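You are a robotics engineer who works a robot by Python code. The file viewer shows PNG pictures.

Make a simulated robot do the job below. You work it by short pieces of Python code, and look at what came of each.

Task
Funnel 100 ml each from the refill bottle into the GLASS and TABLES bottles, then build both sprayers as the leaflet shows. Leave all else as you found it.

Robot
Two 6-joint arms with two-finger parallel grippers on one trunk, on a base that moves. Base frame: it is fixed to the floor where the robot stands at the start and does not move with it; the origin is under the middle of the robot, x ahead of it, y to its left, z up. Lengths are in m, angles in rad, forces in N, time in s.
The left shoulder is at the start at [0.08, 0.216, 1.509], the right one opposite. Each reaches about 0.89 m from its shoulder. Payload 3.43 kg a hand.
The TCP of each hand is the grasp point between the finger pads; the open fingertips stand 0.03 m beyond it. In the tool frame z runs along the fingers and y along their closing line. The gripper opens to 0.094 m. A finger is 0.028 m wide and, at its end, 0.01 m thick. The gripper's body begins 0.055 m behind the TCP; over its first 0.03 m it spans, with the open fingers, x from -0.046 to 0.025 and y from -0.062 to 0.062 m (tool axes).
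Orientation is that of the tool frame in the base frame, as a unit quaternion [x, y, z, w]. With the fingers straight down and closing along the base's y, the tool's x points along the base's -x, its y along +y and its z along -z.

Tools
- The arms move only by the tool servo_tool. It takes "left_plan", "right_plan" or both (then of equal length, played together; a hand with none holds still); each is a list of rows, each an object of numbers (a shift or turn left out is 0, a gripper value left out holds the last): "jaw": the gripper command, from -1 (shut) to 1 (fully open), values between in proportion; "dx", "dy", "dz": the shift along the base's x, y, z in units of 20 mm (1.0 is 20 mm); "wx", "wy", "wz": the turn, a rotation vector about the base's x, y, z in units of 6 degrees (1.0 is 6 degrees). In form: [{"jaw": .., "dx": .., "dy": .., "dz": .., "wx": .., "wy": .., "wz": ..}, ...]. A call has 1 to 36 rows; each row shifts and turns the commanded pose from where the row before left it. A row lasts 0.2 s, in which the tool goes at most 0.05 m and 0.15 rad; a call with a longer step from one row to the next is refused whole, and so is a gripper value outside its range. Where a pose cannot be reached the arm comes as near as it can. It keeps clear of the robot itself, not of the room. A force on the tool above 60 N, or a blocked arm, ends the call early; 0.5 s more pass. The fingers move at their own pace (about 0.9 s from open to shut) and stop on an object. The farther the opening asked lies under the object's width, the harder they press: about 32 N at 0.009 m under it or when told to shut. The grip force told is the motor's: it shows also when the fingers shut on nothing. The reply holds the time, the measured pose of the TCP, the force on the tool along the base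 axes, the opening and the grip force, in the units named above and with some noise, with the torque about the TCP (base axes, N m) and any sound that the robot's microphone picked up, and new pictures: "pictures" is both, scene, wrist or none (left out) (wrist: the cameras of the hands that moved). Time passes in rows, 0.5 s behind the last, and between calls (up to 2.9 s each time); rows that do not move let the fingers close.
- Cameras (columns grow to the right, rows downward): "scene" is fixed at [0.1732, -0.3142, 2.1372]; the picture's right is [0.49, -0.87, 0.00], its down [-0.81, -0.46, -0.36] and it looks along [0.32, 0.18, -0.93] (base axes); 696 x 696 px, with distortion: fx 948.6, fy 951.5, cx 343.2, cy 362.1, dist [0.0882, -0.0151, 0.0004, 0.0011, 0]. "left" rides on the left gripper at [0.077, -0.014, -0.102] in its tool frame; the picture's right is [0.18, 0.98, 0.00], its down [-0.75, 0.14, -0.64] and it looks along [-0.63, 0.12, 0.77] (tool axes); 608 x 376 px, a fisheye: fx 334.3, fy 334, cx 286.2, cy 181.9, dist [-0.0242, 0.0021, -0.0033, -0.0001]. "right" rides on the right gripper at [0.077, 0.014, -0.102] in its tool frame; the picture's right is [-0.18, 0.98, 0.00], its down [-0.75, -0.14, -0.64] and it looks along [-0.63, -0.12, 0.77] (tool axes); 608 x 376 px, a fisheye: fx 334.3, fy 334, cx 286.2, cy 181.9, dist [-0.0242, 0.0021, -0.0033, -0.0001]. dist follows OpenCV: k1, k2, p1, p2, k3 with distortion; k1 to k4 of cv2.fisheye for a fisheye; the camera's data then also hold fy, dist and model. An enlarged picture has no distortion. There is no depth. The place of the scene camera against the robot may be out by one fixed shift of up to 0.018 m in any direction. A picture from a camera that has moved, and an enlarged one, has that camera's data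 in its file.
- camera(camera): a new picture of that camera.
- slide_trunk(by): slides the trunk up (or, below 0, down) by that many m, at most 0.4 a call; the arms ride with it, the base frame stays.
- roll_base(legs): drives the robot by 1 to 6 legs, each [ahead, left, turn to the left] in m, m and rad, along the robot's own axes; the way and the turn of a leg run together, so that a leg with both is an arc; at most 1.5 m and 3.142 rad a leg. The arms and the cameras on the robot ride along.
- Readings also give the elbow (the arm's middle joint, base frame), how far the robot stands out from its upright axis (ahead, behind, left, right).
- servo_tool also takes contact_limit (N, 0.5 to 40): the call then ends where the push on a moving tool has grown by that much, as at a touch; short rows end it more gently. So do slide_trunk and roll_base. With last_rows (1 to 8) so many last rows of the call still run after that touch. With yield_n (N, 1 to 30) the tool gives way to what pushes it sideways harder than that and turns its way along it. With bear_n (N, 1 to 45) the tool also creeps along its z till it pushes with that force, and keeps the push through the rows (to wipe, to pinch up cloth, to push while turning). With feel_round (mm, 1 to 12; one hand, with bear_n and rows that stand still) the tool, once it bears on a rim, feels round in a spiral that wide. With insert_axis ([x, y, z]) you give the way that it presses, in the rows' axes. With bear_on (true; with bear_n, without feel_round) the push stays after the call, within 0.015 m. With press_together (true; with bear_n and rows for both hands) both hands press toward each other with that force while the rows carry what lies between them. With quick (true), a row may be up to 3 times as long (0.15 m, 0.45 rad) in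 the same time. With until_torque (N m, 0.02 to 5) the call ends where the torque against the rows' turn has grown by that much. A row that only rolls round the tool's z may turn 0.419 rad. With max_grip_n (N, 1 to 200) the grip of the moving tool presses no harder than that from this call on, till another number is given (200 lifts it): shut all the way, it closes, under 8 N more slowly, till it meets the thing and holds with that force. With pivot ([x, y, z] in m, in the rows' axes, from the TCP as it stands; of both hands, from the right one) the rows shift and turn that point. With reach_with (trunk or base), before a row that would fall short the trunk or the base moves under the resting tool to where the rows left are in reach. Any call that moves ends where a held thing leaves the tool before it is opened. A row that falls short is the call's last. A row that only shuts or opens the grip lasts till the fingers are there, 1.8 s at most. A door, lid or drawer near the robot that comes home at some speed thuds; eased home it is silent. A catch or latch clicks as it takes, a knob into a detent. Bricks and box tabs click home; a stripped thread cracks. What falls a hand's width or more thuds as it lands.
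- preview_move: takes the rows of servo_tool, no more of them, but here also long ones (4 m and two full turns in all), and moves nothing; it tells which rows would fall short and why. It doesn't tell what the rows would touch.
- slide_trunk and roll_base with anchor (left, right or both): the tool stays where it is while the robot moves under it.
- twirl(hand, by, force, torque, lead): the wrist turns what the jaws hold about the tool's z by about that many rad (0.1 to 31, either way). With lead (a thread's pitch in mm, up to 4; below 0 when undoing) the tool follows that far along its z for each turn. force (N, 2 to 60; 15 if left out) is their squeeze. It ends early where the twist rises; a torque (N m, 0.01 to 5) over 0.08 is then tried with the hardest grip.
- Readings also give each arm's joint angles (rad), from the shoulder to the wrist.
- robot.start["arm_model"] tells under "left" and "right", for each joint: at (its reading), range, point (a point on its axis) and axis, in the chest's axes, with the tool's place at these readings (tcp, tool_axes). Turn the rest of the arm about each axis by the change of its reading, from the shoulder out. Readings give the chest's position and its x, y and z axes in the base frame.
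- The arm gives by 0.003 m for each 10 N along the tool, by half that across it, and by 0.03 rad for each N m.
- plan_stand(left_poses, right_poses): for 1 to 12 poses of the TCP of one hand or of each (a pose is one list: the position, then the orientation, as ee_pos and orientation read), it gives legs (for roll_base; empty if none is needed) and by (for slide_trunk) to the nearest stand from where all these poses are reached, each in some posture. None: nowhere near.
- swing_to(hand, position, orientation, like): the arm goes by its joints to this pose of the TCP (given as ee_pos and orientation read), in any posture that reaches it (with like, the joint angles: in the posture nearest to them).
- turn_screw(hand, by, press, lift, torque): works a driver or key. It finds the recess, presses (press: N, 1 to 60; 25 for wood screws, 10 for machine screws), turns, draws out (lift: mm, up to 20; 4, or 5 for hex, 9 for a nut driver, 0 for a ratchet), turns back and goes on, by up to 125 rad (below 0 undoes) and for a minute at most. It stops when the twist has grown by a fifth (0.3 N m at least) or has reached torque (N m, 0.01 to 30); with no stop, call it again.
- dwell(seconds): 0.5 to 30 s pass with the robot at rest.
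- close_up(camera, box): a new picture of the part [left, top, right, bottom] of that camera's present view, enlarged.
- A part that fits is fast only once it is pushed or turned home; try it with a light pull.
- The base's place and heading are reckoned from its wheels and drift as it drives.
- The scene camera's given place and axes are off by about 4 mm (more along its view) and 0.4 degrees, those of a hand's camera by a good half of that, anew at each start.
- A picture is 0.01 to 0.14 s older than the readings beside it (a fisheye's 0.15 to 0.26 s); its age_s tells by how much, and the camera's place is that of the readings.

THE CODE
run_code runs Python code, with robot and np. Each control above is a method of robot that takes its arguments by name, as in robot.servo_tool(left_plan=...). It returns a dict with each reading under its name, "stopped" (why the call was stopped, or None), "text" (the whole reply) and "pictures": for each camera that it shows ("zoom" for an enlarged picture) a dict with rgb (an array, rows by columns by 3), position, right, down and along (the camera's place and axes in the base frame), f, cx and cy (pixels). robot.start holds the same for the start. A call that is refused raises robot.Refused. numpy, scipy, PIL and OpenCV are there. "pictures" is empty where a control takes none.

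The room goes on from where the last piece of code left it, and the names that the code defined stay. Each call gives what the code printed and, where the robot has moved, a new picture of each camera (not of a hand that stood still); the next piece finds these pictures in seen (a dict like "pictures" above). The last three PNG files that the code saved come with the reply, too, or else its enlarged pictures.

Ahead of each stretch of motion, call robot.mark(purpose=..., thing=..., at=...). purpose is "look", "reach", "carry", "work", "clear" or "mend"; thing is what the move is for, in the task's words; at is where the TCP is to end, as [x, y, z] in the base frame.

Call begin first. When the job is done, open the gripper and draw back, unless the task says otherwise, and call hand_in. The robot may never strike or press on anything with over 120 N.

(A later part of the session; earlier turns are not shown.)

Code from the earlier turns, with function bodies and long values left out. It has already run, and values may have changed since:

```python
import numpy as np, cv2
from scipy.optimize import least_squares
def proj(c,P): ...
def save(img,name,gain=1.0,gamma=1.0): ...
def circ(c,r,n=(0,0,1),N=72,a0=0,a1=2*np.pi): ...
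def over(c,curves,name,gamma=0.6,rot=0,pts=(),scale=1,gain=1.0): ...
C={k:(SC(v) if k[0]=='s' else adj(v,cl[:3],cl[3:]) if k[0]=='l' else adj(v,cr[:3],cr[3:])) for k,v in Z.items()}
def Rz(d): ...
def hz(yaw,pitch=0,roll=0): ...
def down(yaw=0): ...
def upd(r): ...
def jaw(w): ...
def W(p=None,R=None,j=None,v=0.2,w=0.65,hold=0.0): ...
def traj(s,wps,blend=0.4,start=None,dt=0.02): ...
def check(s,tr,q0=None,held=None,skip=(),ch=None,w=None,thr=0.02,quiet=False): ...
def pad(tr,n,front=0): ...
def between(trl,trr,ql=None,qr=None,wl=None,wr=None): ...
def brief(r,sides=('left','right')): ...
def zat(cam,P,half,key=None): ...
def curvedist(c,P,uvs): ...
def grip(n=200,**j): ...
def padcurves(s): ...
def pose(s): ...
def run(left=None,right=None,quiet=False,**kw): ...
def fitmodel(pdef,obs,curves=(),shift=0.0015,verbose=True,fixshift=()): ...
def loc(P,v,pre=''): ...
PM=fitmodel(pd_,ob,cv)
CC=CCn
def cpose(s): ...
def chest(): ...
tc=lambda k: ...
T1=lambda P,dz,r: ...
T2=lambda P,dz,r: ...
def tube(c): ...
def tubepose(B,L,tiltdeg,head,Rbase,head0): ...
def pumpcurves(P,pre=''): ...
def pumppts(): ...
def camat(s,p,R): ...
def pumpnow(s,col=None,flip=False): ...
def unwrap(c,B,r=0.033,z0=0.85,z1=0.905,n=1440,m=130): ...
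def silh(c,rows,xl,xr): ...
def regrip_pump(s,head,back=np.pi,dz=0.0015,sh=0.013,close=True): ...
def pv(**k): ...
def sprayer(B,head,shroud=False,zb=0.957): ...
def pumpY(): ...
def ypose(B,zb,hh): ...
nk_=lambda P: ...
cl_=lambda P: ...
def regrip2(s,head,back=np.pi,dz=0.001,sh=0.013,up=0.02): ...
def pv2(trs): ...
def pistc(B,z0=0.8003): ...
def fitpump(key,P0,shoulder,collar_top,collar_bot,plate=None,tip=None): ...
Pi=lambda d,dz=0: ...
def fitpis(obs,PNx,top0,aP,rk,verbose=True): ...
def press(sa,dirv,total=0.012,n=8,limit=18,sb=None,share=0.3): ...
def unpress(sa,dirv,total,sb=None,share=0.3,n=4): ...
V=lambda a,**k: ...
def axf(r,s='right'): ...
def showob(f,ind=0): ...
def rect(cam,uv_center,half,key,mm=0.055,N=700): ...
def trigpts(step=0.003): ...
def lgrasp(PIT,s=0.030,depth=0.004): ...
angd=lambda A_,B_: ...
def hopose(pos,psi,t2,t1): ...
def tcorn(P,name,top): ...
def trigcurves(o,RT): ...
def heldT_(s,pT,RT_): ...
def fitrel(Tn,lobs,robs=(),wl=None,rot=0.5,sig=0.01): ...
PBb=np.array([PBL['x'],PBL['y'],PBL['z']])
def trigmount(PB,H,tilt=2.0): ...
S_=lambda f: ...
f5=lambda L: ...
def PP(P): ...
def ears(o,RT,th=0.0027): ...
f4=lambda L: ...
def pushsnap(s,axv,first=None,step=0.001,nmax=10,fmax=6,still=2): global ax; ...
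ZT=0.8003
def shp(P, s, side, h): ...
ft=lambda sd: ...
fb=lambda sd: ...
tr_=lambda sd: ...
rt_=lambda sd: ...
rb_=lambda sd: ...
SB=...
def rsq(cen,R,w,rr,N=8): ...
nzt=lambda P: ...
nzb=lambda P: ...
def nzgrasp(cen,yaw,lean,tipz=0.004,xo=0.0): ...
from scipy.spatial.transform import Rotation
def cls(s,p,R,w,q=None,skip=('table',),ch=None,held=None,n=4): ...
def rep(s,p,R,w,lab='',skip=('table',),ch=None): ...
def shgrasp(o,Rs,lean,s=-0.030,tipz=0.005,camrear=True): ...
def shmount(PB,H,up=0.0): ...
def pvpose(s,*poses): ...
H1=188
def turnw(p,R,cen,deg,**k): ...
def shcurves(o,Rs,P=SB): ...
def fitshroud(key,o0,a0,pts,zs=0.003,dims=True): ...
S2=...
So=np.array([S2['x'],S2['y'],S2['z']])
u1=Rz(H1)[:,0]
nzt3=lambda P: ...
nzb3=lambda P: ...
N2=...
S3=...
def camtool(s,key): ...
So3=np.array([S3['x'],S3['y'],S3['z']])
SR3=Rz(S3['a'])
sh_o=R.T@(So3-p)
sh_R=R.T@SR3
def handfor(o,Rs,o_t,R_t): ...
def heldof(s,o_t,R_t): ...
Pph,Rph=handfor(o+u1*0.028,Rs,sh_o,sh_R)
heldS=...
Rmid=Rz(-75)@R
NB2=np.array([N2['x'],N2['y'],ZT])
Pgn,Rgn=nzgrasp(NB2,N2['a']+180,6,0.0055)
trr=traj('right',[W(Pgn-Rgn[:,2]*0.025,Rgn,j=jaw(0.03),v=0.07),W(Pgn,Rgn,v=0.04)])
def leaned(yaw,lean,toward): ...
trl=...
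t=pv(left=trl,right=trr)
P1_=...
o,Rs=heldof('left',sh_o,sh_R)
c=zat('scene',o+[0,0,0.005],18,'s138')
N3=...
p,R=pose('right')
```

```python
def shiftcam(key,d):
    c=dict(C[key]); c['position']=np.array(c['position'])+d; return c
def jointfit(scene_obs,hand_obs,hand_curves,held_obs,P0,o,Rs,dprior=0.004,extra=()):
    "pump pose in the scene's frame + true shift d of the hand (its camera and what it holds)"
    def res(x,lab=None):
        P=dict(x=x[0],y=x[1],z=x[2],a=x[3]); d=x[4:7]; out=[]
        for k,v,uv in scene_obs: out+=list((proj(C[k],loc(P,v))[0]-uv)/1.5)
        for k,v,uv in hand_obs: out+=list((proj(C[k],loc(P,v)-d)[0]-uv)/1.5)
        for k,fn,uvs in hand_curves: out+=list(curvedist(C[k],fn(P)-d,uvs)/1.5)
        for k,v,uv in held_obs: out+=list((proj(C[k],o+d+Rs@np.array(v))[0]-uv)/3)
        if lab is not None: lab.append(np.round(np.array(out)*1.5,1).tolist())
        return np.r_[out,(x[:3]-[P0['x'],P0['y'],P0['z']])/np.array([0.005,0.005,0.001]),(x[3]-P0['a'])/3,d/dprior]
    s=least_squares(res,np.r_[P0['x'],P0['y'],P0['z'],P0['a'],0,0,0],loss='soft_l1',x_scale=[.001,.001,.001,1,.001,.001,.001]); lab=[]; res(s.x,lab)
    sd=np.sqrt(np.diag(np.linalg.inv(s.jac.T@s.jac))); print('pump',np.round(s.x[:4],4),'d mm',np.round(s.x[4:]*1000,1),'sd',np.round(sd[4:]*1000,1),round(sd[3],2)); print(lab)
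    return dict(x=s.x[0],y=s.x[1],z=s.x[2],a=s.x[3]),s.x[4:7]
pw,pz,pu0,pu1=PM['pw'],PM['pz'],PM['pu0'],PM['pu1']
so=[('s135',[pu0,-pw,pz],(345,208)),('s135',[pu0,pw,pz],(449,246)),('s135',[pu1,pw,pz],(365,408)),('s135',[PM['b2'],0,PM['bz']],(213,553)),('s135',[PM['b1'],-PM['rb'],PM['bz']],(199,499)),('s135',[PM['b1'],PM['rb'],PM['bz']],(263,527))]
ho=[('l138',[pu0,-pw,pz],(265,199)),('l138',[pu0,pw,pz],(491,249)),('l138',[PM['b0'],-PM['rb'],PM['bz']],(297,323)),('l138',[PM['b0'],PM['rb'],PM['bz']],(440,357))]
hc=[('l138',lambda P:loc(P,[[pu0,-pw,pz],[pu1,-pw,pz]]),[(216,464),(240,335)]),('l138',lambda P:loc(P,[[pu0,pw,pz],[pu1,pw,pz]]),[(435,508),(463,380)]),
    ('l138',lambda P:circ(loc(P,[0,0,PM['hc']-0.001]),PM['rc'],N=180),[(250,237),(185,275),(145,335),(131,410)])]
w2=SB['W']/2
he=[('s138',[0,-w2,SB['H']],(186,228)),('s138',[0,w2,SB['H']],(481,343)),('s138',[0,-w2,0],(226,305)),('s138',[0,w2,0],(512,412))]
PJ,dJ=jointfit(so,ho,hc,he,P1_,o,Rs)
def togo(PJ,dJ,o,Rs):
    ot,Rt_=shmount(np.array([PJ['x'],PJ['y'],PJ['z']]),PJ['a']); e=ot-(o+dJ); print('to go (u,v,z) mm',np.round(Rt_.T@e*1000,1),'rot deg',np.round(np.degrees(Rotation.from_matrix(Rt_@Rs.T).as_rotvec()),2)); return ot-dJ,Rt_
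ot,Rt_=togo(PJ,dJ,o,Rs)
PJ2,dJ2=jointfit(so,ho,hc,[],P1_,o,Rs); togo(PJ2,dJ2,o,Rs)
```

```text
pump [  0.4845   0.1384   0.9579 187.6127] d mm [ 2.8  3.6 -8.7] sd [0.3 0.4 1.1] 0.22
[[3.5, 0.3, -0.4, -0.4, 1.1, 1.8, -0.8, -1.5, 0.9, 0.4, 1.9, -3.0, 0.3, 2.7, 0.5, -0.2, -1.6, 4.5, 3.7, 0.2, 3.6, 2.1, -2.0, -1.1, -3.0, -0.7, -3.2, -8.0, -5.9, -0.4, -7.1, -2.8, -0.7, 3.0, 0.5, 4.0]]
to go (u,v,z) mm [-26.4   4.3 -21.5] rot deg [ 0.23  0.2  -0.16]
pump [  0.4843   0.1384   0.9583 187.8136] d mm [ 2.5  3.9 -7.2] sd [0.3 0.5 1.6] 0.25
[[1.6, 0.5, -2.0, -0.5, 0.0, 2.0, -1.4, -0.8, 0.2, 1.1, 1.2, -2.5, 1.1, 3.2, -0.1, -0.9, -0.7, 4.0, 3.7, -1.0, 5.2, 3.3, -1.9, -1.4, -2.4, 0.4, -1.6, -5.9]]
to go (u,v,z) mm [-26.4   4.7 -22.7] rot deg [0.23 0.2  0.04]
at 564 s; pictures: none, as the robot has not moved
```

```python
robot.mark(purpose='reach',thing='blue nozzle',at=list(map(float,pose('right')[0])))
r=grip(n=4,right=-1)
c=zat('right',NB2+[0,0,0.007],45,'r139'); save(c['rgb'],'a.png',gamma=0.6)
HN=220
pr,Rr=pose('right'); uN=Rz(HN)[:,0]
Rmn=hz(HN-180,6,180); Psn=PBb+uN*(0.041+0.0355+0.045)+[0,0,0.0591+0.008]
rep('right',Psn,Rmn,0.016,'standby')
heldN=np.array([[x,y,z] for x in(-0.012,0.004) for y in(-0.008,0.008) for z in (0.022,0.036)])
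trr=traj('right',[W(pr+[0.008,0,0.12],Rr,v=0.2),W(np.array([0.585,-0.02,1.075]),hz(10,62,180),w=0.72),W(np.array([0.48,-0.01,1.105]),hz(32,26,180),w=0.72),W(np.array([0.385,0.04,1.075]),hz(40,10,180)),W(Psn,Rmn,v=0.12)],blend=0.4)
check('right',trr,held=heldN,thr=0.03)
pl,Rl_=pose('left'); Pd,Rd=handfor(ot+[0,0,0.019],Rt_,sh_o,sh_R)
trl=traj('left',[W(pl+(Pd-pl)*np.array([0.55,0.55,0]),Rd,v=0.05),W(Pd,Rd,v=0.04)])
between(pad(trl,len(trr)-1),trr,wl=0.026,wr=0.016); print(pv(left=trl,right=trr),len(trr))
```

```text
right p [0.6007 0.0154 0.8355] F [0.2, -0.8, 0.3] T [-0.03, 0.01, 0.01] w 0.0161 g 3.8 q [-0.5   0.44  0.    0.75  0.08 -1.26 -2.34]
t 566.6 stopped: None | right joints allow a turn about the tool's z of: [5.236, -0.524] | chest [0.1303, -0.0008, 1.5043]
standby right [0.391 0.061 1.025] [([-1.38, -0.51, 0.0, 1.8, -1.75, -0.69, -1.25], 0.49), ([-1.38, -0.51, 0.0, 1.8, 1.39, 0.69, 1.89], 0.49)] [('fing/bspray', 42), ('fing/yspray', 53), ('body/yspray', 81), ('fing/glass', 84)]
right rows 21 ikerr 0.0000@14 margin 0.15 max dq 0.51 q_end [-1.38 -0.51  0.    1.8  -1.75 -0.69 -1.25]
   near: [('held', 'table', np.float64(0.2), 0), ('fing', 'table', np.float64(5.1), 0), ('body', 'tables', np.float64(18.3), 0), ('cam', 'leaflet', np.float64(24.0), 0), ('fing', 'stand', np.float64(25.6), 0), ('held', 'stand', np.float64(28.1), 0)]
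   between arms (np.float64(0.0421), 16, 'body', 'fing')
right hand would fall short: row 17, 18, 19, 20, 21 (row 17: the arm would meet the robot's body; short by 0.021 m and 0.052 rad; no clear posture reaches the last pose f 22
at 567 s; pictures: scene, right, a.png
```

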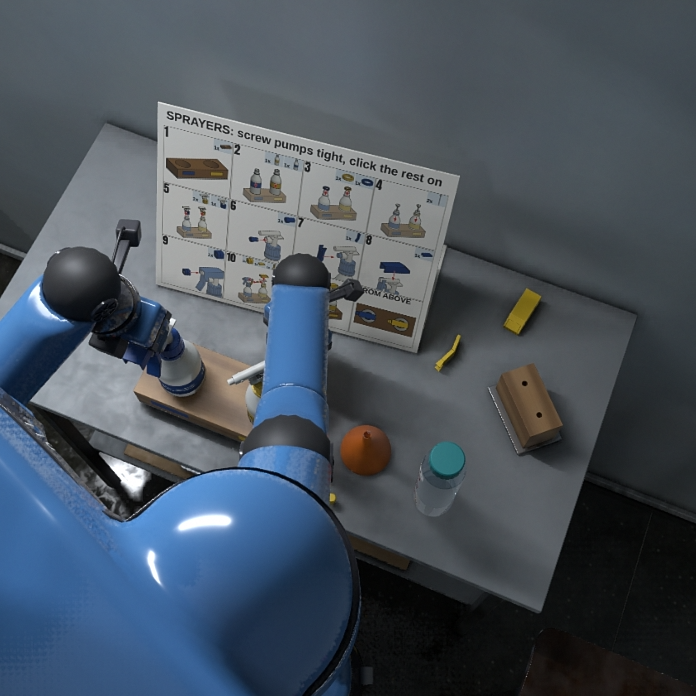

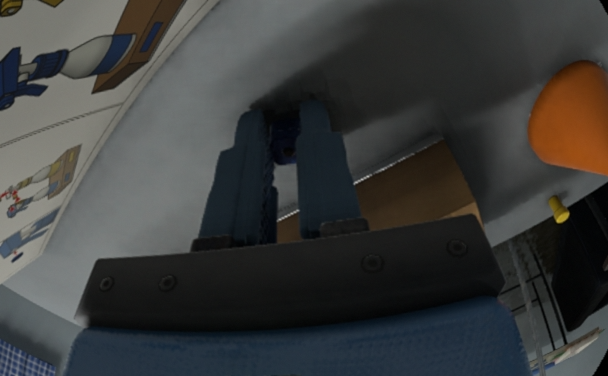

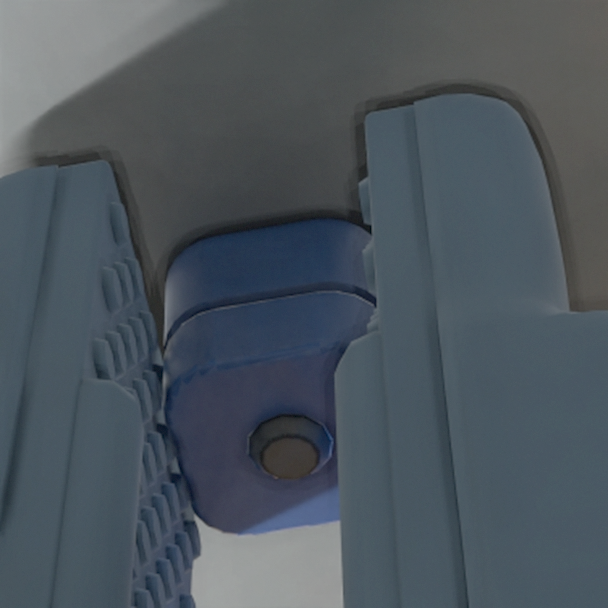

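```python
def mkR(HN,dist,via=(0.425,0.045,1.085)):
    uN=Rz(HN)[:,0]; Rmn=hz(HN-180,6,180); Psn=PBb+uN*(0.041+0.0355+dist)+[0,0,0.0591+0.008]
    return traj('right',[W(pr+[0.008,0,0.12],Rr,v=0.2),W(np.array([0.585,-0.02,1.075]),hz(15,62,180),w=0.72),W(np.array([0.50,0.0,1.105]),hz(42,28,180),w=0.72),W(np.array(via),hz(HN-180,13,180)),W(Psn,Rmn,v=0.12)],blend=0.4),Psn,Rmn
for HN in (224,228,232):
    for dist in (0.022,0.03):
        trr,Psn,Rmn=mkR(HN,dist); print(HN,dist,pv(right=trr)[:110]); check('right',trr[3:],held=heldN,thr=0.03); between(pad(trl,len(trr)-1),trr,wl=0.026,wr=0.016)
```

```text
224 0.022 right hand would fall short: row 13, 14, 15, 21, 22 (row 13: joint 6 at its end (1 is at the shoulder); short 
right rows 19 ikerr 0.1008@13 margin 0.00 max dq 0.68 q_end [-1.18 -0.49  0.    1.79 -1.92 -0.44 -1.14]
   near: [('held', 'bspray', np.float64(23.2), 19), ('fing', 'bspray', np.float64(25.9), 19)]
   between arms (np.float64(0.0309), 18, 'body', 'fing')
224 0.03 right hand would fall short: row 13, 14, 15, 21, 22 (row 13: joint 6 at its end (1 is at the shoulder); short 
right rows 19 ikerr 0.1008@13 margin 0.00 max dq 0.68 q_end [-1.2  -0.51  0.    1.8  -1.92 -0.46 -1.14]
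   near: [('held', 'bspray', np.float64(28.9), 19)]
   between arms (np.float64(0.031), 18, 'body', 'fing')
228 0.022 right hand would fall short: row 13, 14, 15 (row 13: joint 6 at its end (1 is at the shoulder); short by 0.007
right rows 19 ikerr 0.1116@13 margin 0.00 max dq 0.87 q_end [-1.05 -0.51  0.    1.8  -2.26 -0.27 -0.84]
   near: [('held', 'bspray', np.float64(25.8), 19), ('fing', 'bspray', np.float64(29.4), 19)]
   between arms (np.float64(0.0302), 18, 'body', 'fing')
228 0.03 right hand would fall short: row 13, 14, 15 (row 13: joint 6 at its end (1 is at the shoulder); short by 0.007
right rows 19 ikerr 0.1116@13 margin 0.00 max dq 0.90 q_end [-1.06 -0.53  0.    1.81 -2.26 -0.29 -0.84]
   near: []
   between arms (np.float64(0.0303), 18, 'body', 'fing')
232 0.022 right hand would fall short: row 13, 14, 15, 16 (row 13: joint 6 at its end (1 is at the shoulder); short by 0
right rows 19 ikerr 0.2115@16 margin 0.00 max dq 1.11 q_end [-0.91 -0.52  0.    1.8  -0.01  0.18 -3.  ]
   near: [('held', 'bspray', np.float64(28.1), 19)]
   between arms (np.float64(0.0294), 18, 'body', 'fing')
232 0.03 right hand would fall short: row 13, 14, 15, 16 (row 13: joint 6 at its end (1 is at the shoulder); short by 0
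right rows 19 ikerr 0.2178@16 margin 0.00 max dq 1.09 q_end [-0.91 -0.54  0.    1.81 -0.01  0.19 -3.  ]
   near: []
   between arms (np.float64(0.0295), 18, 'body', 'fing')
at 567 s; pictures: scene
```

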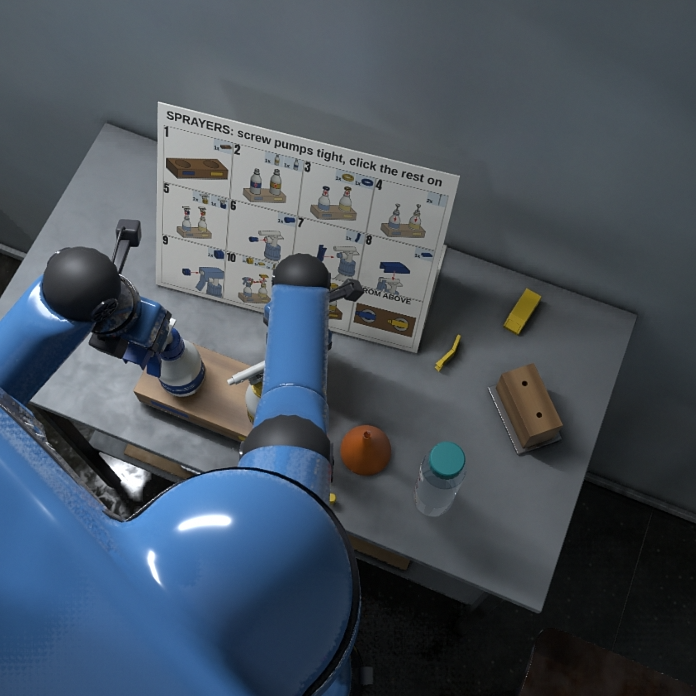

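```python
def mkR(HN,dist,h1=8,h2=27,h3=40,via=(0.425,0.045,1.085)):
    uN=Rz(HN)[:,0]; Rmn=hz(HN-180,6,180); Psn=PBb+uN*(0.041+0.0355+dist)+[0,0,0.0591+0.008]
    return traj('right',[W(pr+[0.008,0,0.12],Rr,v=0.2),W(np.array([0.585,-0.02,1.075]),hz(h1,62,180),w=0.72),W(np.array([0.50,0.0,1.105]),hz(h2,30,180),w=0.72),W(np.array(via),hz(h3,15,180)),W(Psn,Rmn,v=0.12)],blend=0.4),Psn,Rmn
for HN,h2,h3 in ((227,27,40),(227,30,43),(228,30,44)):
    trr,Psn,Rmn=mkR(HN,0.026,8,h2,h3); print(HN,pv(right=trr)[:130]); check('right',trr[3:],held=heldN,thr=0.03); between(pad(trl,len(trr)-1),trr,wl=0.026,wr=0.016)
```

```text
227 right hand would fall short: row 18 (row 18: the arm would meet the robot's body; short by 0.008 m and 0.035 rad; another posture 
right rows 18 ikerr 0.0000@10 margin 0.22 max dq 0.41 q_end [-1.09 -0.52  0.    1.8  -2.14 -0.32 -0.95]
   near: [('held', 'bspray', np.float64(28.7), 18)]
   between arms (np.float64(0.0306), 17, 'body', 'fing')
227 ok
right rows 18 ikerr 0.0000@1 margin 0.16 max dq 0.51 q_end [-1.09 -0.52  0.    1.8  -2.14 -0.32 -0.95]
   near: [('held', 'bspray', np.float64(28.7), 18)]
   between arms (np.float64(0.0304), 17, 'body', 'fing')
228 ok
right rows 18 ikerr 0.0000@1 margin 0.16 max dq 0.60 q_end [-1.05 -0.52  0.    1.8  -2.26 -0.28 -0.84]
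   near: [('held', 'bspray', np.float64(29.5), 18)]
   between arms (np.float64(0.0304), 17, 'body', 'fing')
at 567 s; pictures: scene
```

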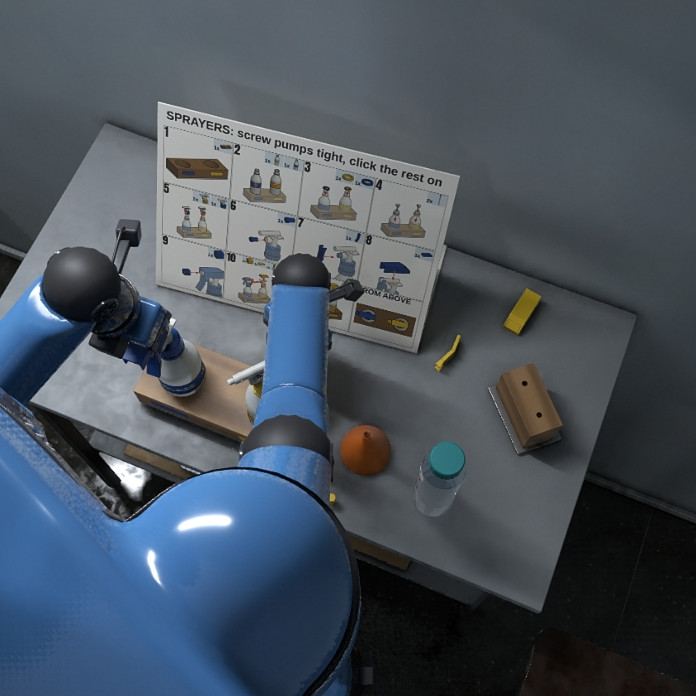

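```python
HN=228
robot.mark(purpose='carry',thing='blue shroud over the pump (left), blue nozzle to the sprayer (right)',at=list(map(float,Pd)))
r=run(left=trl,right=trr); print(r.get('heard'))
PJl=dict(PJ); PJl.update(x=PJ['x']-dJ[0],y=PJ['y']-dJ[1],z=PJ['z']-dJ[2])
o,Rs=heldof('left',sh_o,sh_R); togo(PJ,dJ,o,Rs)
c=zat('left',PBb+[0,0,0.04]-dJ,70,'l140'); over(c,pumpcurves(PJl)+shcurves(o,Rs),'a.png')
c=zat('right',PBb+u1*0.01+[0,0,0.06],75,'r140'); over(c,pumpcurves(PJ)+shcurves(o+dJ,Rs),'b.png'); save(c['rgb'],'c.png',gamma=0.7)
```

```text
left p [0.4825 0.1312 1.0714] F [0.6, -0.8, 0.1] T [-0.01, 0.01, -0.02] w 0.026 g 7.6 q [-0.37 -0.22  0.    2.32 -0.1  -1.93 -2.68]
right p [0.4192 0.0624 1.0214] F [-0.8, -0.2, -0.1] T [-0.01, 0.0, 0.0] w 0.0161 g 3.5 q [-1.05 -0.52  0.    1.8  -2.28 -0.28 -0.82]
t 571.3 stopped: None | left joints allow a turn about the tool's z of: [0.175, -5.585] / right joints allow a turn about the tool's z of: [3.84, -2.269] | chest [0.1306, -0.0007, 1.5043]
   left err mm [ 0.1 -0.6 -1.4] deg [0.23 0.04 0.19]
   right err mm [-1.1 -0.7 -1.4] deg [-0.24  0.04  0.  ]
None
to go (u,v,z) mm [  0.1  -0.6 -17.6] rot deg [-0.23 -0.04 -0.19]
at 571 s; pictures: scene, right, left, a.png, b.png, c.png
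```

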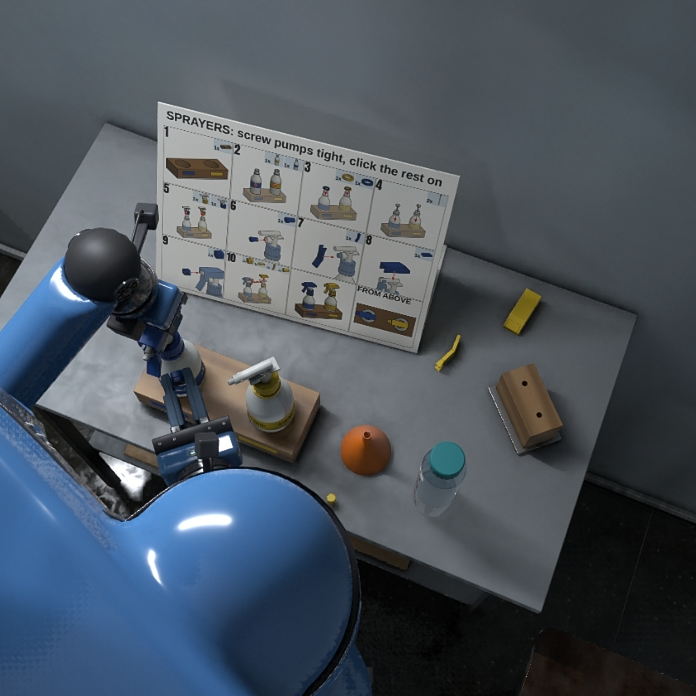

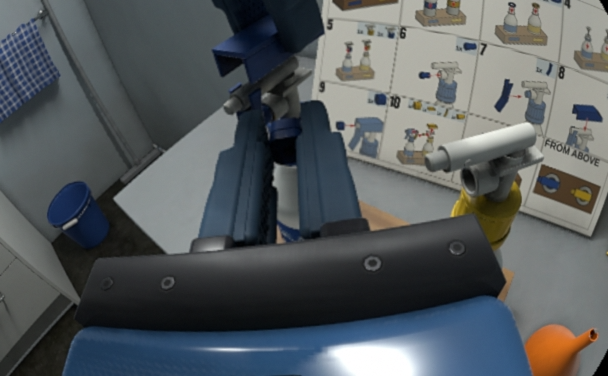

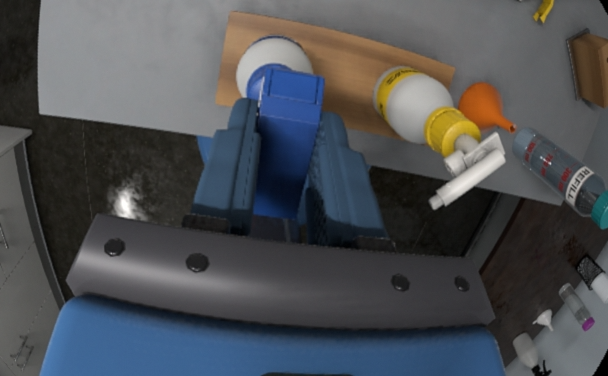

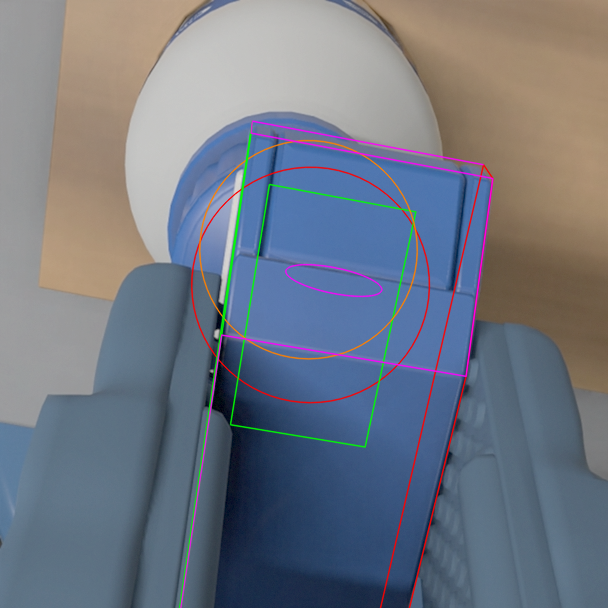

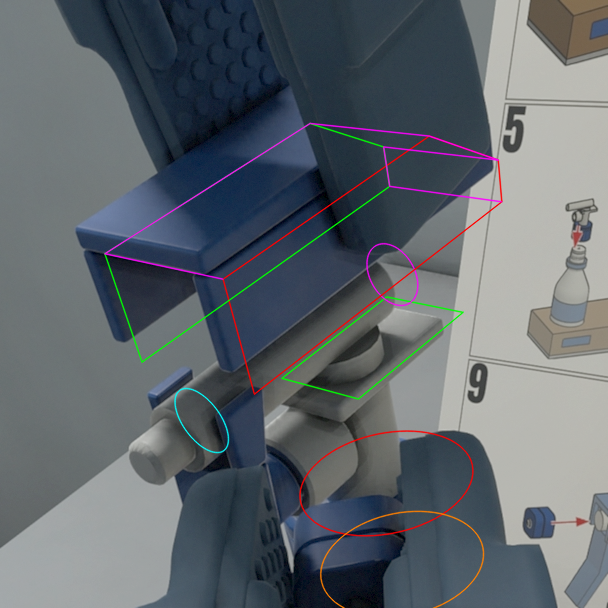

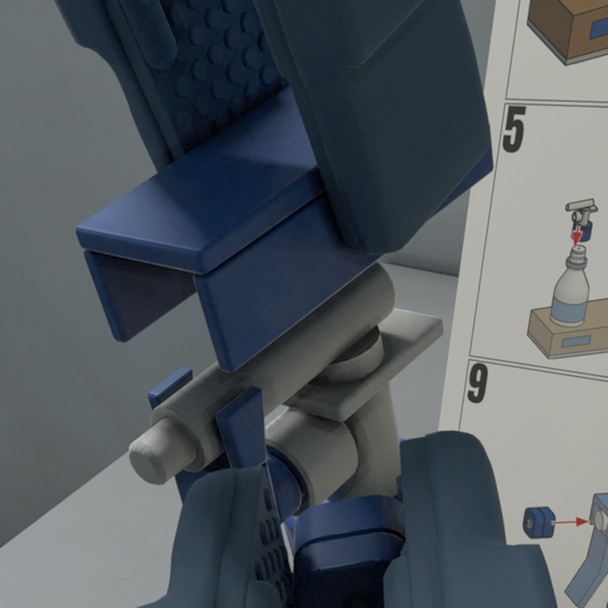

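```python
def fit2(Pp,o,Rs,own_obs,own_curves,oth_pump,oth_curves,oth_held,dprior=0.006,aprior=0.5):
    "d: shift of the holding hand (camera + part); e: shift of the other camera; pump heading free"
    def res(x,lab=None):
        P=dict(Pp); P['a']=Pp['a']+x[6]; d=x[:3]; e=x[3:6]; out=[]
        for k,v,uv in own_obs: out+=list((proj(C[k],loc(P,v)-d)[0]-uv)/1.5)
        for k,fn,uvs in own_curves: out+=list(curvedist(C[k],fn(P)-d,uvs)/1.5)
        for k,v,uv in oth_pump: out+=list((proj(C[k],loc(P,v)-e)[0]-uv)/1.5)
        for k,fn,uvs in oth_curves: out+=list(curvedist(C[k],fn(P)-e,uvs)/1.5)
        for k,v,uv in oth_held: out+=list((proj(C[k],o+d+Rs@np.array(v)-e)[0]-uv)/1.5)
        if lab is not None: lab.append(np.round(np.array(out)*1.5,1).tolist())
        return np.r_[out,x[:6]/dprior,x[6]/aprior]
    s=least_squares(res,np.zeros(7),loss='soft_l1',x_scale=[.001]*6+[1]); lab=[]; res(s.x,lab)
    sd=np.sqrt(np.diag(np.linalg.inv(s.jac.T@s.jac))); print('d',np.round(s.x[:3]*1000,1),'sd',np.round(sd[:3]*1000,1),'e',np.round(s.x[3:6]*1000,1),'da',round(s.x[6],2)); print(lab)
    P=dict(Pp); P['a']+=s.x[6]; return P,s.x[:3],s.x[3:6]
H_=SB['H']; bz=PM['bz']
own=[('l140',[pu0,-pw,pz],(238,170))]
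ownc=[('l140',lambda P:loc(P,[[pu0,-pw,pz],[pu1,-pw,pz]]),[(227,230),(220,285)]),('l140',lambda P:circ(loc(P,[0,0,PM['hc']-0.001]),PM['rc'],N=180),[(235,150),(200,180),(178,225)])]
op=[('r140',[pu0,pw,pz],(443,319)),('r140',[pu1,pw,pz],(341,407)),('r140',[PM['b2'],0,bz],(146,463))]
oc=[('r140',lambda P:circ(loc(P,[PM['b1'],0,bz]),PM['rb'],Rz(P['a'])[:,0],N=90),[(152,420),(165,408),(192,424),(204,452),(197,471)]),('r140',lambda P:circ(loc(P,[PM['b0'],0,bz]),PM['rb'],Rz(P['a'])[:,0],N=90),[(385,272),(395,298),(388,318)])]
oh=[('r140',[0,-w2,H_],(76,228)),('r140',[0,w2,H_],(202,253)),('r140',[0,-w2,0],(114,341)),('r140',[0,w2,0],(229,374)),('r140',[-SB['L'],w2,0],(494,170))]
PK,dK,eK=fit2(PJ,o,Rs,own,ownc,op,oc,oh); ot,Rt_=togo(PK,dK,o,Rs)
sub=lambda P,d:dict(x=P['x']-d[0],y=P['y']-d[1],z=P['z']-d[2],a=P['a'])
over(C['r140'],pumpcurves(sub(PK,eK))+shcurves(o+dK-eK,Rs),'a.png'); over(C['l140'],pumpcurves(sub(PK,dK)),'b.png')
```

```text
d [ 2.8 -0.5 -1.1] sd [0.3 0.1 0.3] e [ 4.9 -0.6  0.7] da 0.52
[[-0.6, -8.3, 0.7, 0.0, 6.3, 1.4, -3.4, -0.6, 6.8, -3.8, 7.2, 0.3, 0.2, -0.2, -2.0, 0.7, -1.1, 1.6, -0.7, -1.4, 0.6, -1.1, -1.5, -4.7, -2.0, 2.1, 1.1, 3.2, 0.3, 0.0, 6.4]]
to go (u,v,z) mm [ -0.5  -4.3 -25.3] rot deg [-0.23 -0.04  0.32]
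at 571 s; pictures: a.png, b.png
```

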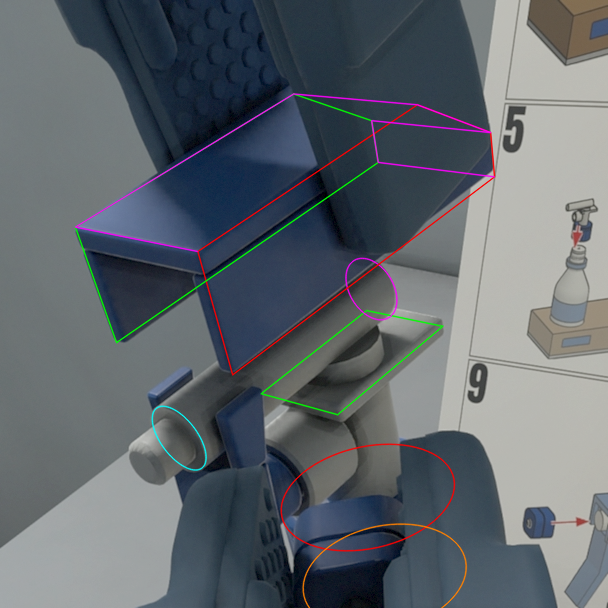

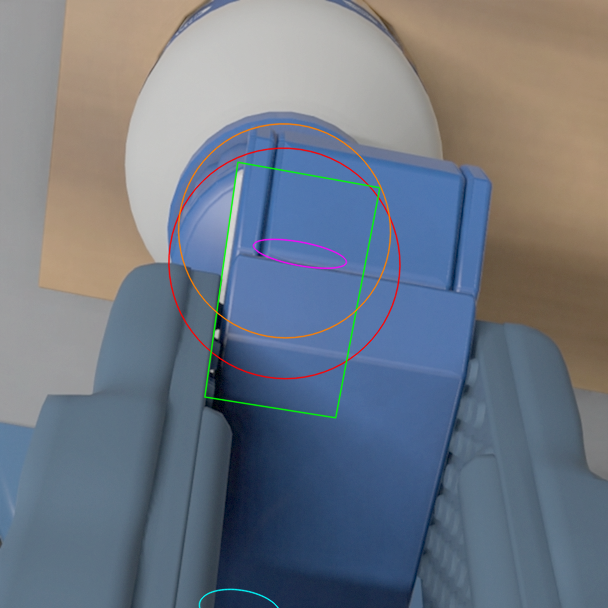

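```python
pl,Rl_=pose('left'); e=ot-o; dvec=e+np.array([0,0,0.017])
robot.mark(purpose='carry',thing='blue shroud onto the pump',at=list(map(float,pl+e)))
r=upd(robot.servo_tool(left_plan=[V(dvec*np.array([0.6,0.6,0.35]),wz=0.03),V(dvec*np.array([0.4,0.4,0.35]),wz=0.02),V(dvec*np.array([0,0,0.3])),{},{}])); brief(r,('left',))
o,Rs=heldof('left',sh_o,sh_R); togo(PK,dK,o,Rs)
c=zat('right',PBb+u1*0.01+[0,0,0.06]-eK,70,'r141'); over(c,pumpcurves(sub(PK,eK))+shcurves(o+dK-eK,Rs),'a.png'); save(c['rgb'],'b.png',gamma=0.7)
c=zat('left',PBb+[0,0,0.04]-dK,70,'l141'); over(c,pumpcurves(sub(PK,dK)),'c.png')
```

```text
left p [0.4817 0.1359 1.064 ] F [0.1, -0.5, -0.2] T [-0.02, -0.03, -0.03] w 0.026 g 8.3 q [-0.35 -0.23  0.    2.31 -0.1  -1.9  -2.7 ]
t 572.4 stopped: None | left joints allow a turn about the tool's z of: [0.175, -5.585] | chest [0.1304, -0.0009, 1.5043]
to go (u,v,z) mm [  1.   -0.5 -17.6] rot deg [-0.16 -0.01  0.31]
at 572 s; pictures: scene, left, a.png, b.png, c.png
```

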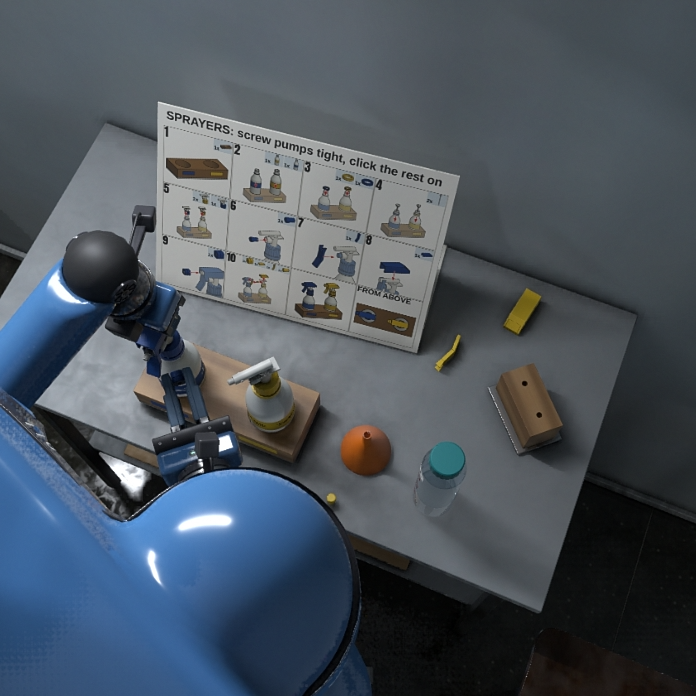

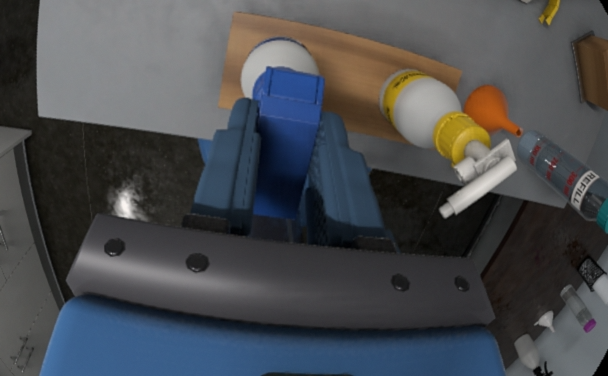

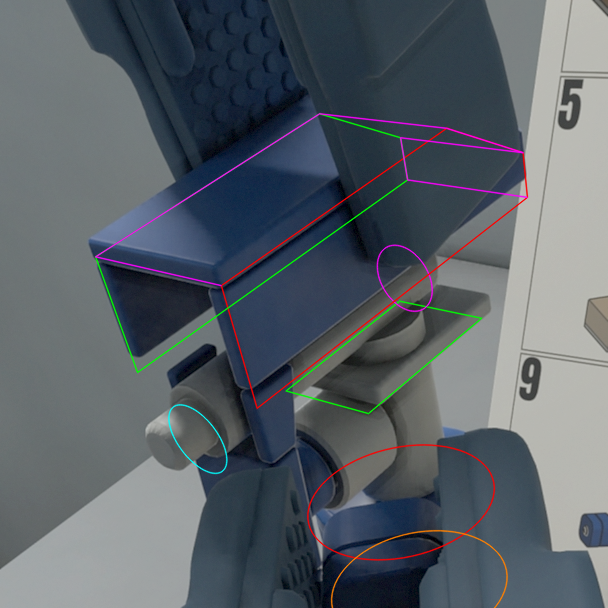

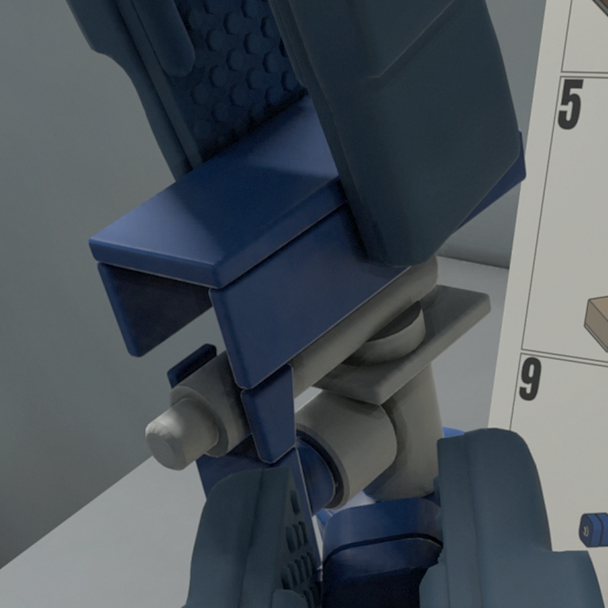

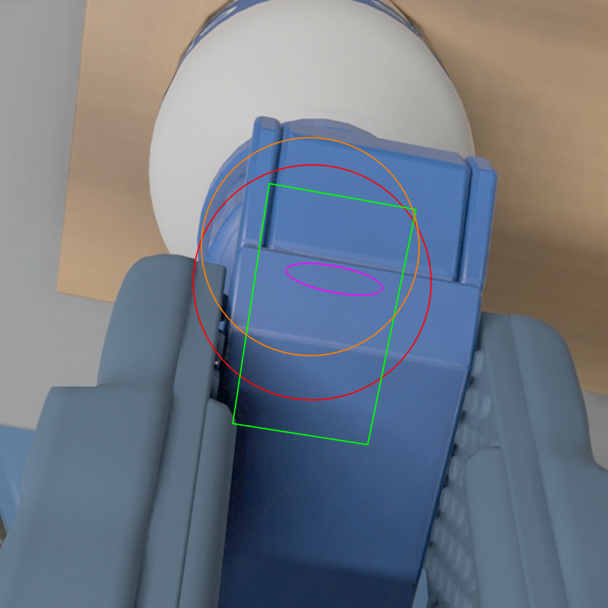

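```python
for k in('r140','r141','l137','l138','l140','l141'): print(k,np.round(C[k]['position'],4),np.round(C[k]['along'],4),C[k]['age_s'])
for i in range(4):
    c=robot.camera(camera='right'); print(np.round(c['pictures']['right']['position'],4), c.get('right_ee_pos'), c.get('left_ee_pos'))
own=[]
ownc=[('l141',lambda P:circ(loc(P,[0,0,PM['hc']-0.001]),PM['rc'],N=180),[(245,182),(220,205),(204,243)])]
op=[('r141',[pu0,pw,pz],(490,294)),('r141',[pu1,pw,pz],(381,390)),('r141',[PM['b2'],0,bz],(164,446))]
oc=[('r141',lambda P:circ(loc(P,[PM['b1'],0,bz]),PM['rb'],Rz(P['a'])[:,0],N=90),[(170,398),(185,385),(213,404),(227,435),(219,457)]),('r141',lambda P:circ(loc(P,[PM['b0'],0,bz]),PM['rb'],Rz(P['a'])[:,0],N=90),[(437,270),(431,291)])]
oh=[('r141',[0,-w2,H_],(88,240)),('r141',[0,w2,H_],(218,264)),('r141',[0,-w2,0],(130,358)),('r141',[0,w2,0],(247,392)),('r141',[-SB['L'],w2,0],(527,176))]
PK2,dK2,eK2=fit2(PK,o,Rs,own,ownc,op,oc,oh); ot,Rt_=togo(PK2,dK2,o,Rs)
over(C['r141'],pumpcurves(sub(PK2,eK2))+shcurves(o+dK2-eK2,Rs),'a.png'); over(C['l141'],pumpcurves(sub(PK2,dK2)),'b.png')
```

```text
r140 [ 0.3632 -0.0163  1.1122] [ 0.378   0.5958 -0.7087] 0.227
r141 [ 0.3634 -0.0164  1.1126] [ 0.3784  0.5957 -0.7085] 0.241
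l137 [0.5062 0.1575 1.1893] [-0.4509 -0.1853 -0.8732] 0.229
l138 [0.5062 0.1575 1.1893] [-0.4509 -0.1853 -0.8732] 0.229
l140 [0.5337 0.155  1.1853] [-0.4544 -0.1785 -0.8727] 0.226
l141 [0.5346 0.1592 1.1777] [-0.4538 -0.1797 -0.8728] 0.207
[ 0.3659 -0.0176  1.1116] None None
[ 0.3659 -0.0176  1.1116] None None
[ 0.3659 -0.0176  1.1116] None None
[ 0.3659 -0.0176  1.1116] None None
d [ 1.5  0.1 -1.5] sd [0.2 0.2 0.3] e [ 4.6  1.6 -3.3] da -0.13
[[-0.5, 1.6, -0.4, -0.9, 4.8, -7.2, 4.6, -0.0, 0.9, 0.0, -0.9, -0.4, -1.7, 2.6, -1.8, 2.3, -1.2, -2.7, -3.0, 1.2, 0.2, -1.2, 5.1, 0.1, 1.2, 3.6]]
to go (u,v,z) mm [ -0.2   0.2 -17.2] rot deg [-0.16 -0.01  0.18]
at 572 s; pictures: a.png, b.png
```

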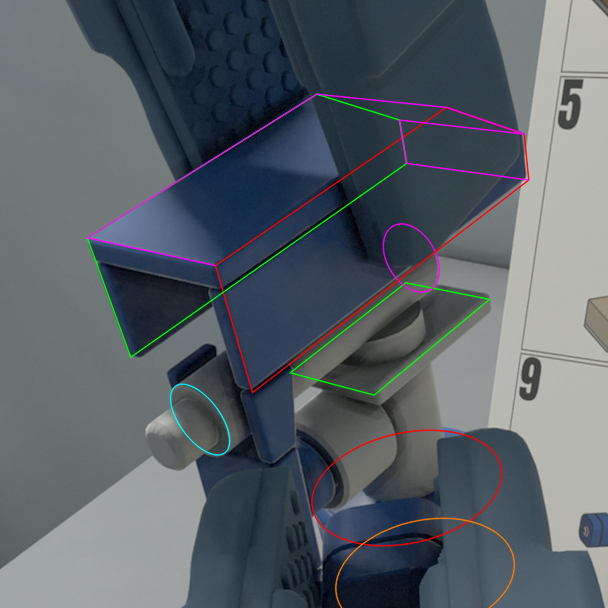

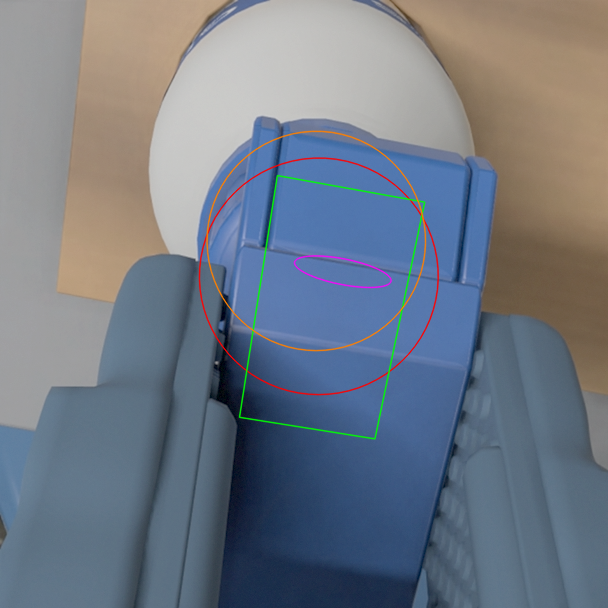

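```python
ax=np.array([0,0,-1.]); e=ot-o
robot.mark(purpose='work',thing='blue shroud: click onto the pump',at=list(map(float,pose('left')[0]+e)))
r=upd(robot.servo_tool(left_plan=[V(np.r_[e[:2],-0.002]),V(ax*0.003),V(ax*0.004),V(ax*0.004),V(ax*0.002),{},{},{}],contact_limit=3)); brief(r,('left',)); print(axf(r),r.get('heard'))
o,Rs=heldof('left',sh_o,sh_R); togo(PK2,dK2,o,Rs)
c=zat('right',PBb+u1*0.01+[0,0,0.06]-eK2,60,'r142'); over(c,pumpcurves(sub(PK2,eK2))+shcurves(o+dK2-eK2,Rs),'a.png'); save(c['rgb'],'b.png',gamma=0.7)
```

```text
left p [0.4821 0.1364 1.0604] F [-0.4, 0.5, 0.0] T [-0.02, 0.01, -0.01] w 0.026 g 8.1 q [-0.35 -0.24  0.    2.3  -0.1  -1.89 -2.7 ]
t 573.5 stopped: stopped in row 3 (left hand): the force on the tool changed by as much as was asked; the commanded pose now lies on the row's line, as far along as the tool got | left joints allow a turn about the tool's z of: [0.175, -5.585] / stopped in row 3 (left hand): the force on the tool changed by as much as was asked; the commanded pose now lies on the row's line, as far along as the tool got | chest [0.1306, -0.0008, 1.5042]
0.1 None
to go (u,v,z) mm [ -1.8  -0.9 -14.1] rot deg [-0.02 -0.03  0.17]
at 574 s; pictures: scene, a.png, b.png
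```

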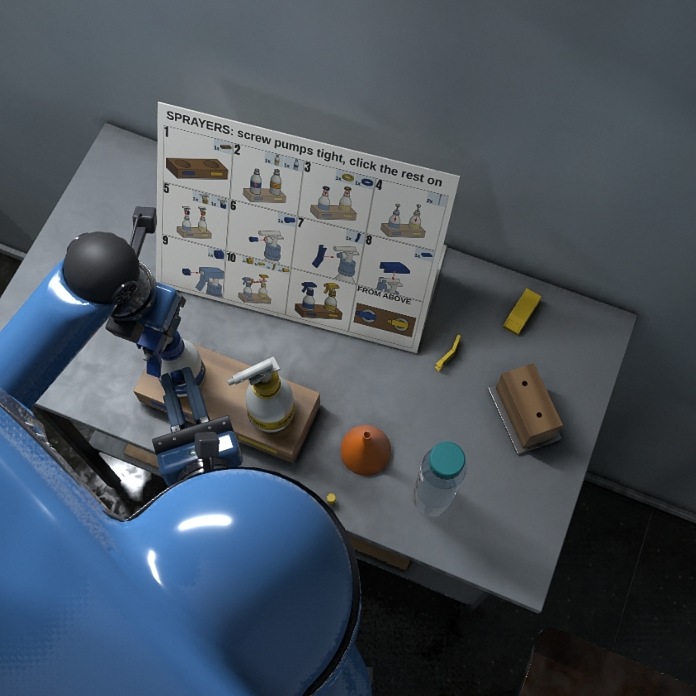

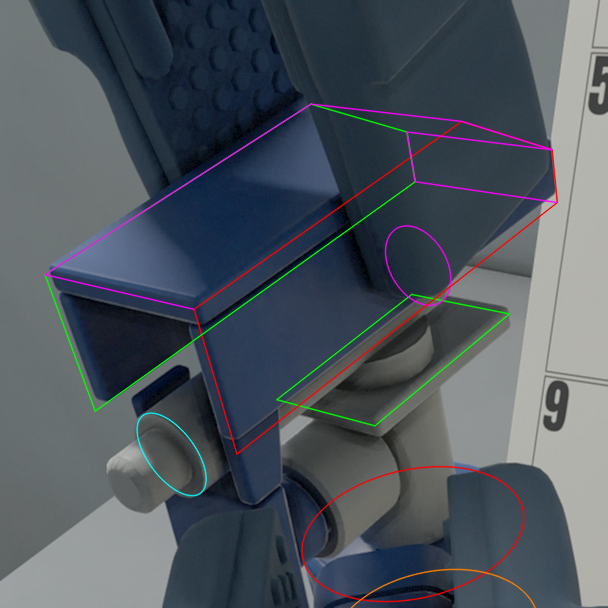

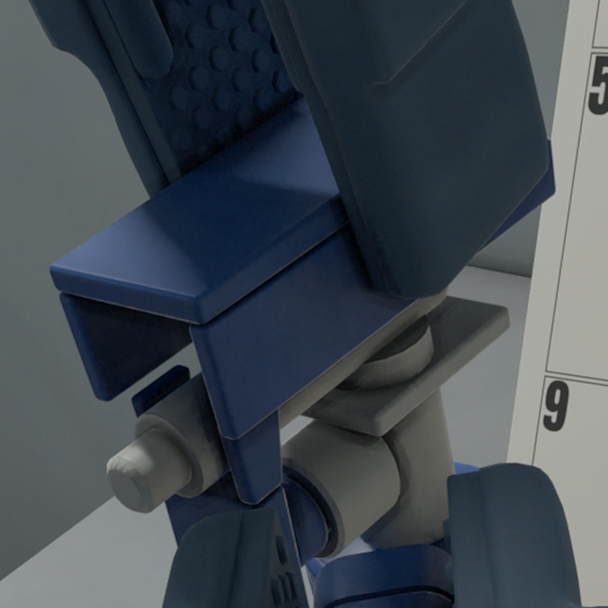

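```python
fr=np.array([PK2['x'],PK2['y'],PK2['z']])+Rz(PK2['a'])@np.array([0.035,0,0.064])
c=zat('right',fr-eK2,26,'r143'); save(c['rgb'],'a.png',gamma=0.5)
c=zat('scene',fr,14,'s143'); save(c['rgb'],'b.png',gamma=0.6)
c=zat('left',PBb+[0,0,0.04]-dK,70,'l143'); save(c['rgb'],'c.png',gamma=0.8)
```

```text
at 574 s; pictures: a.png, b.png, c.png
```

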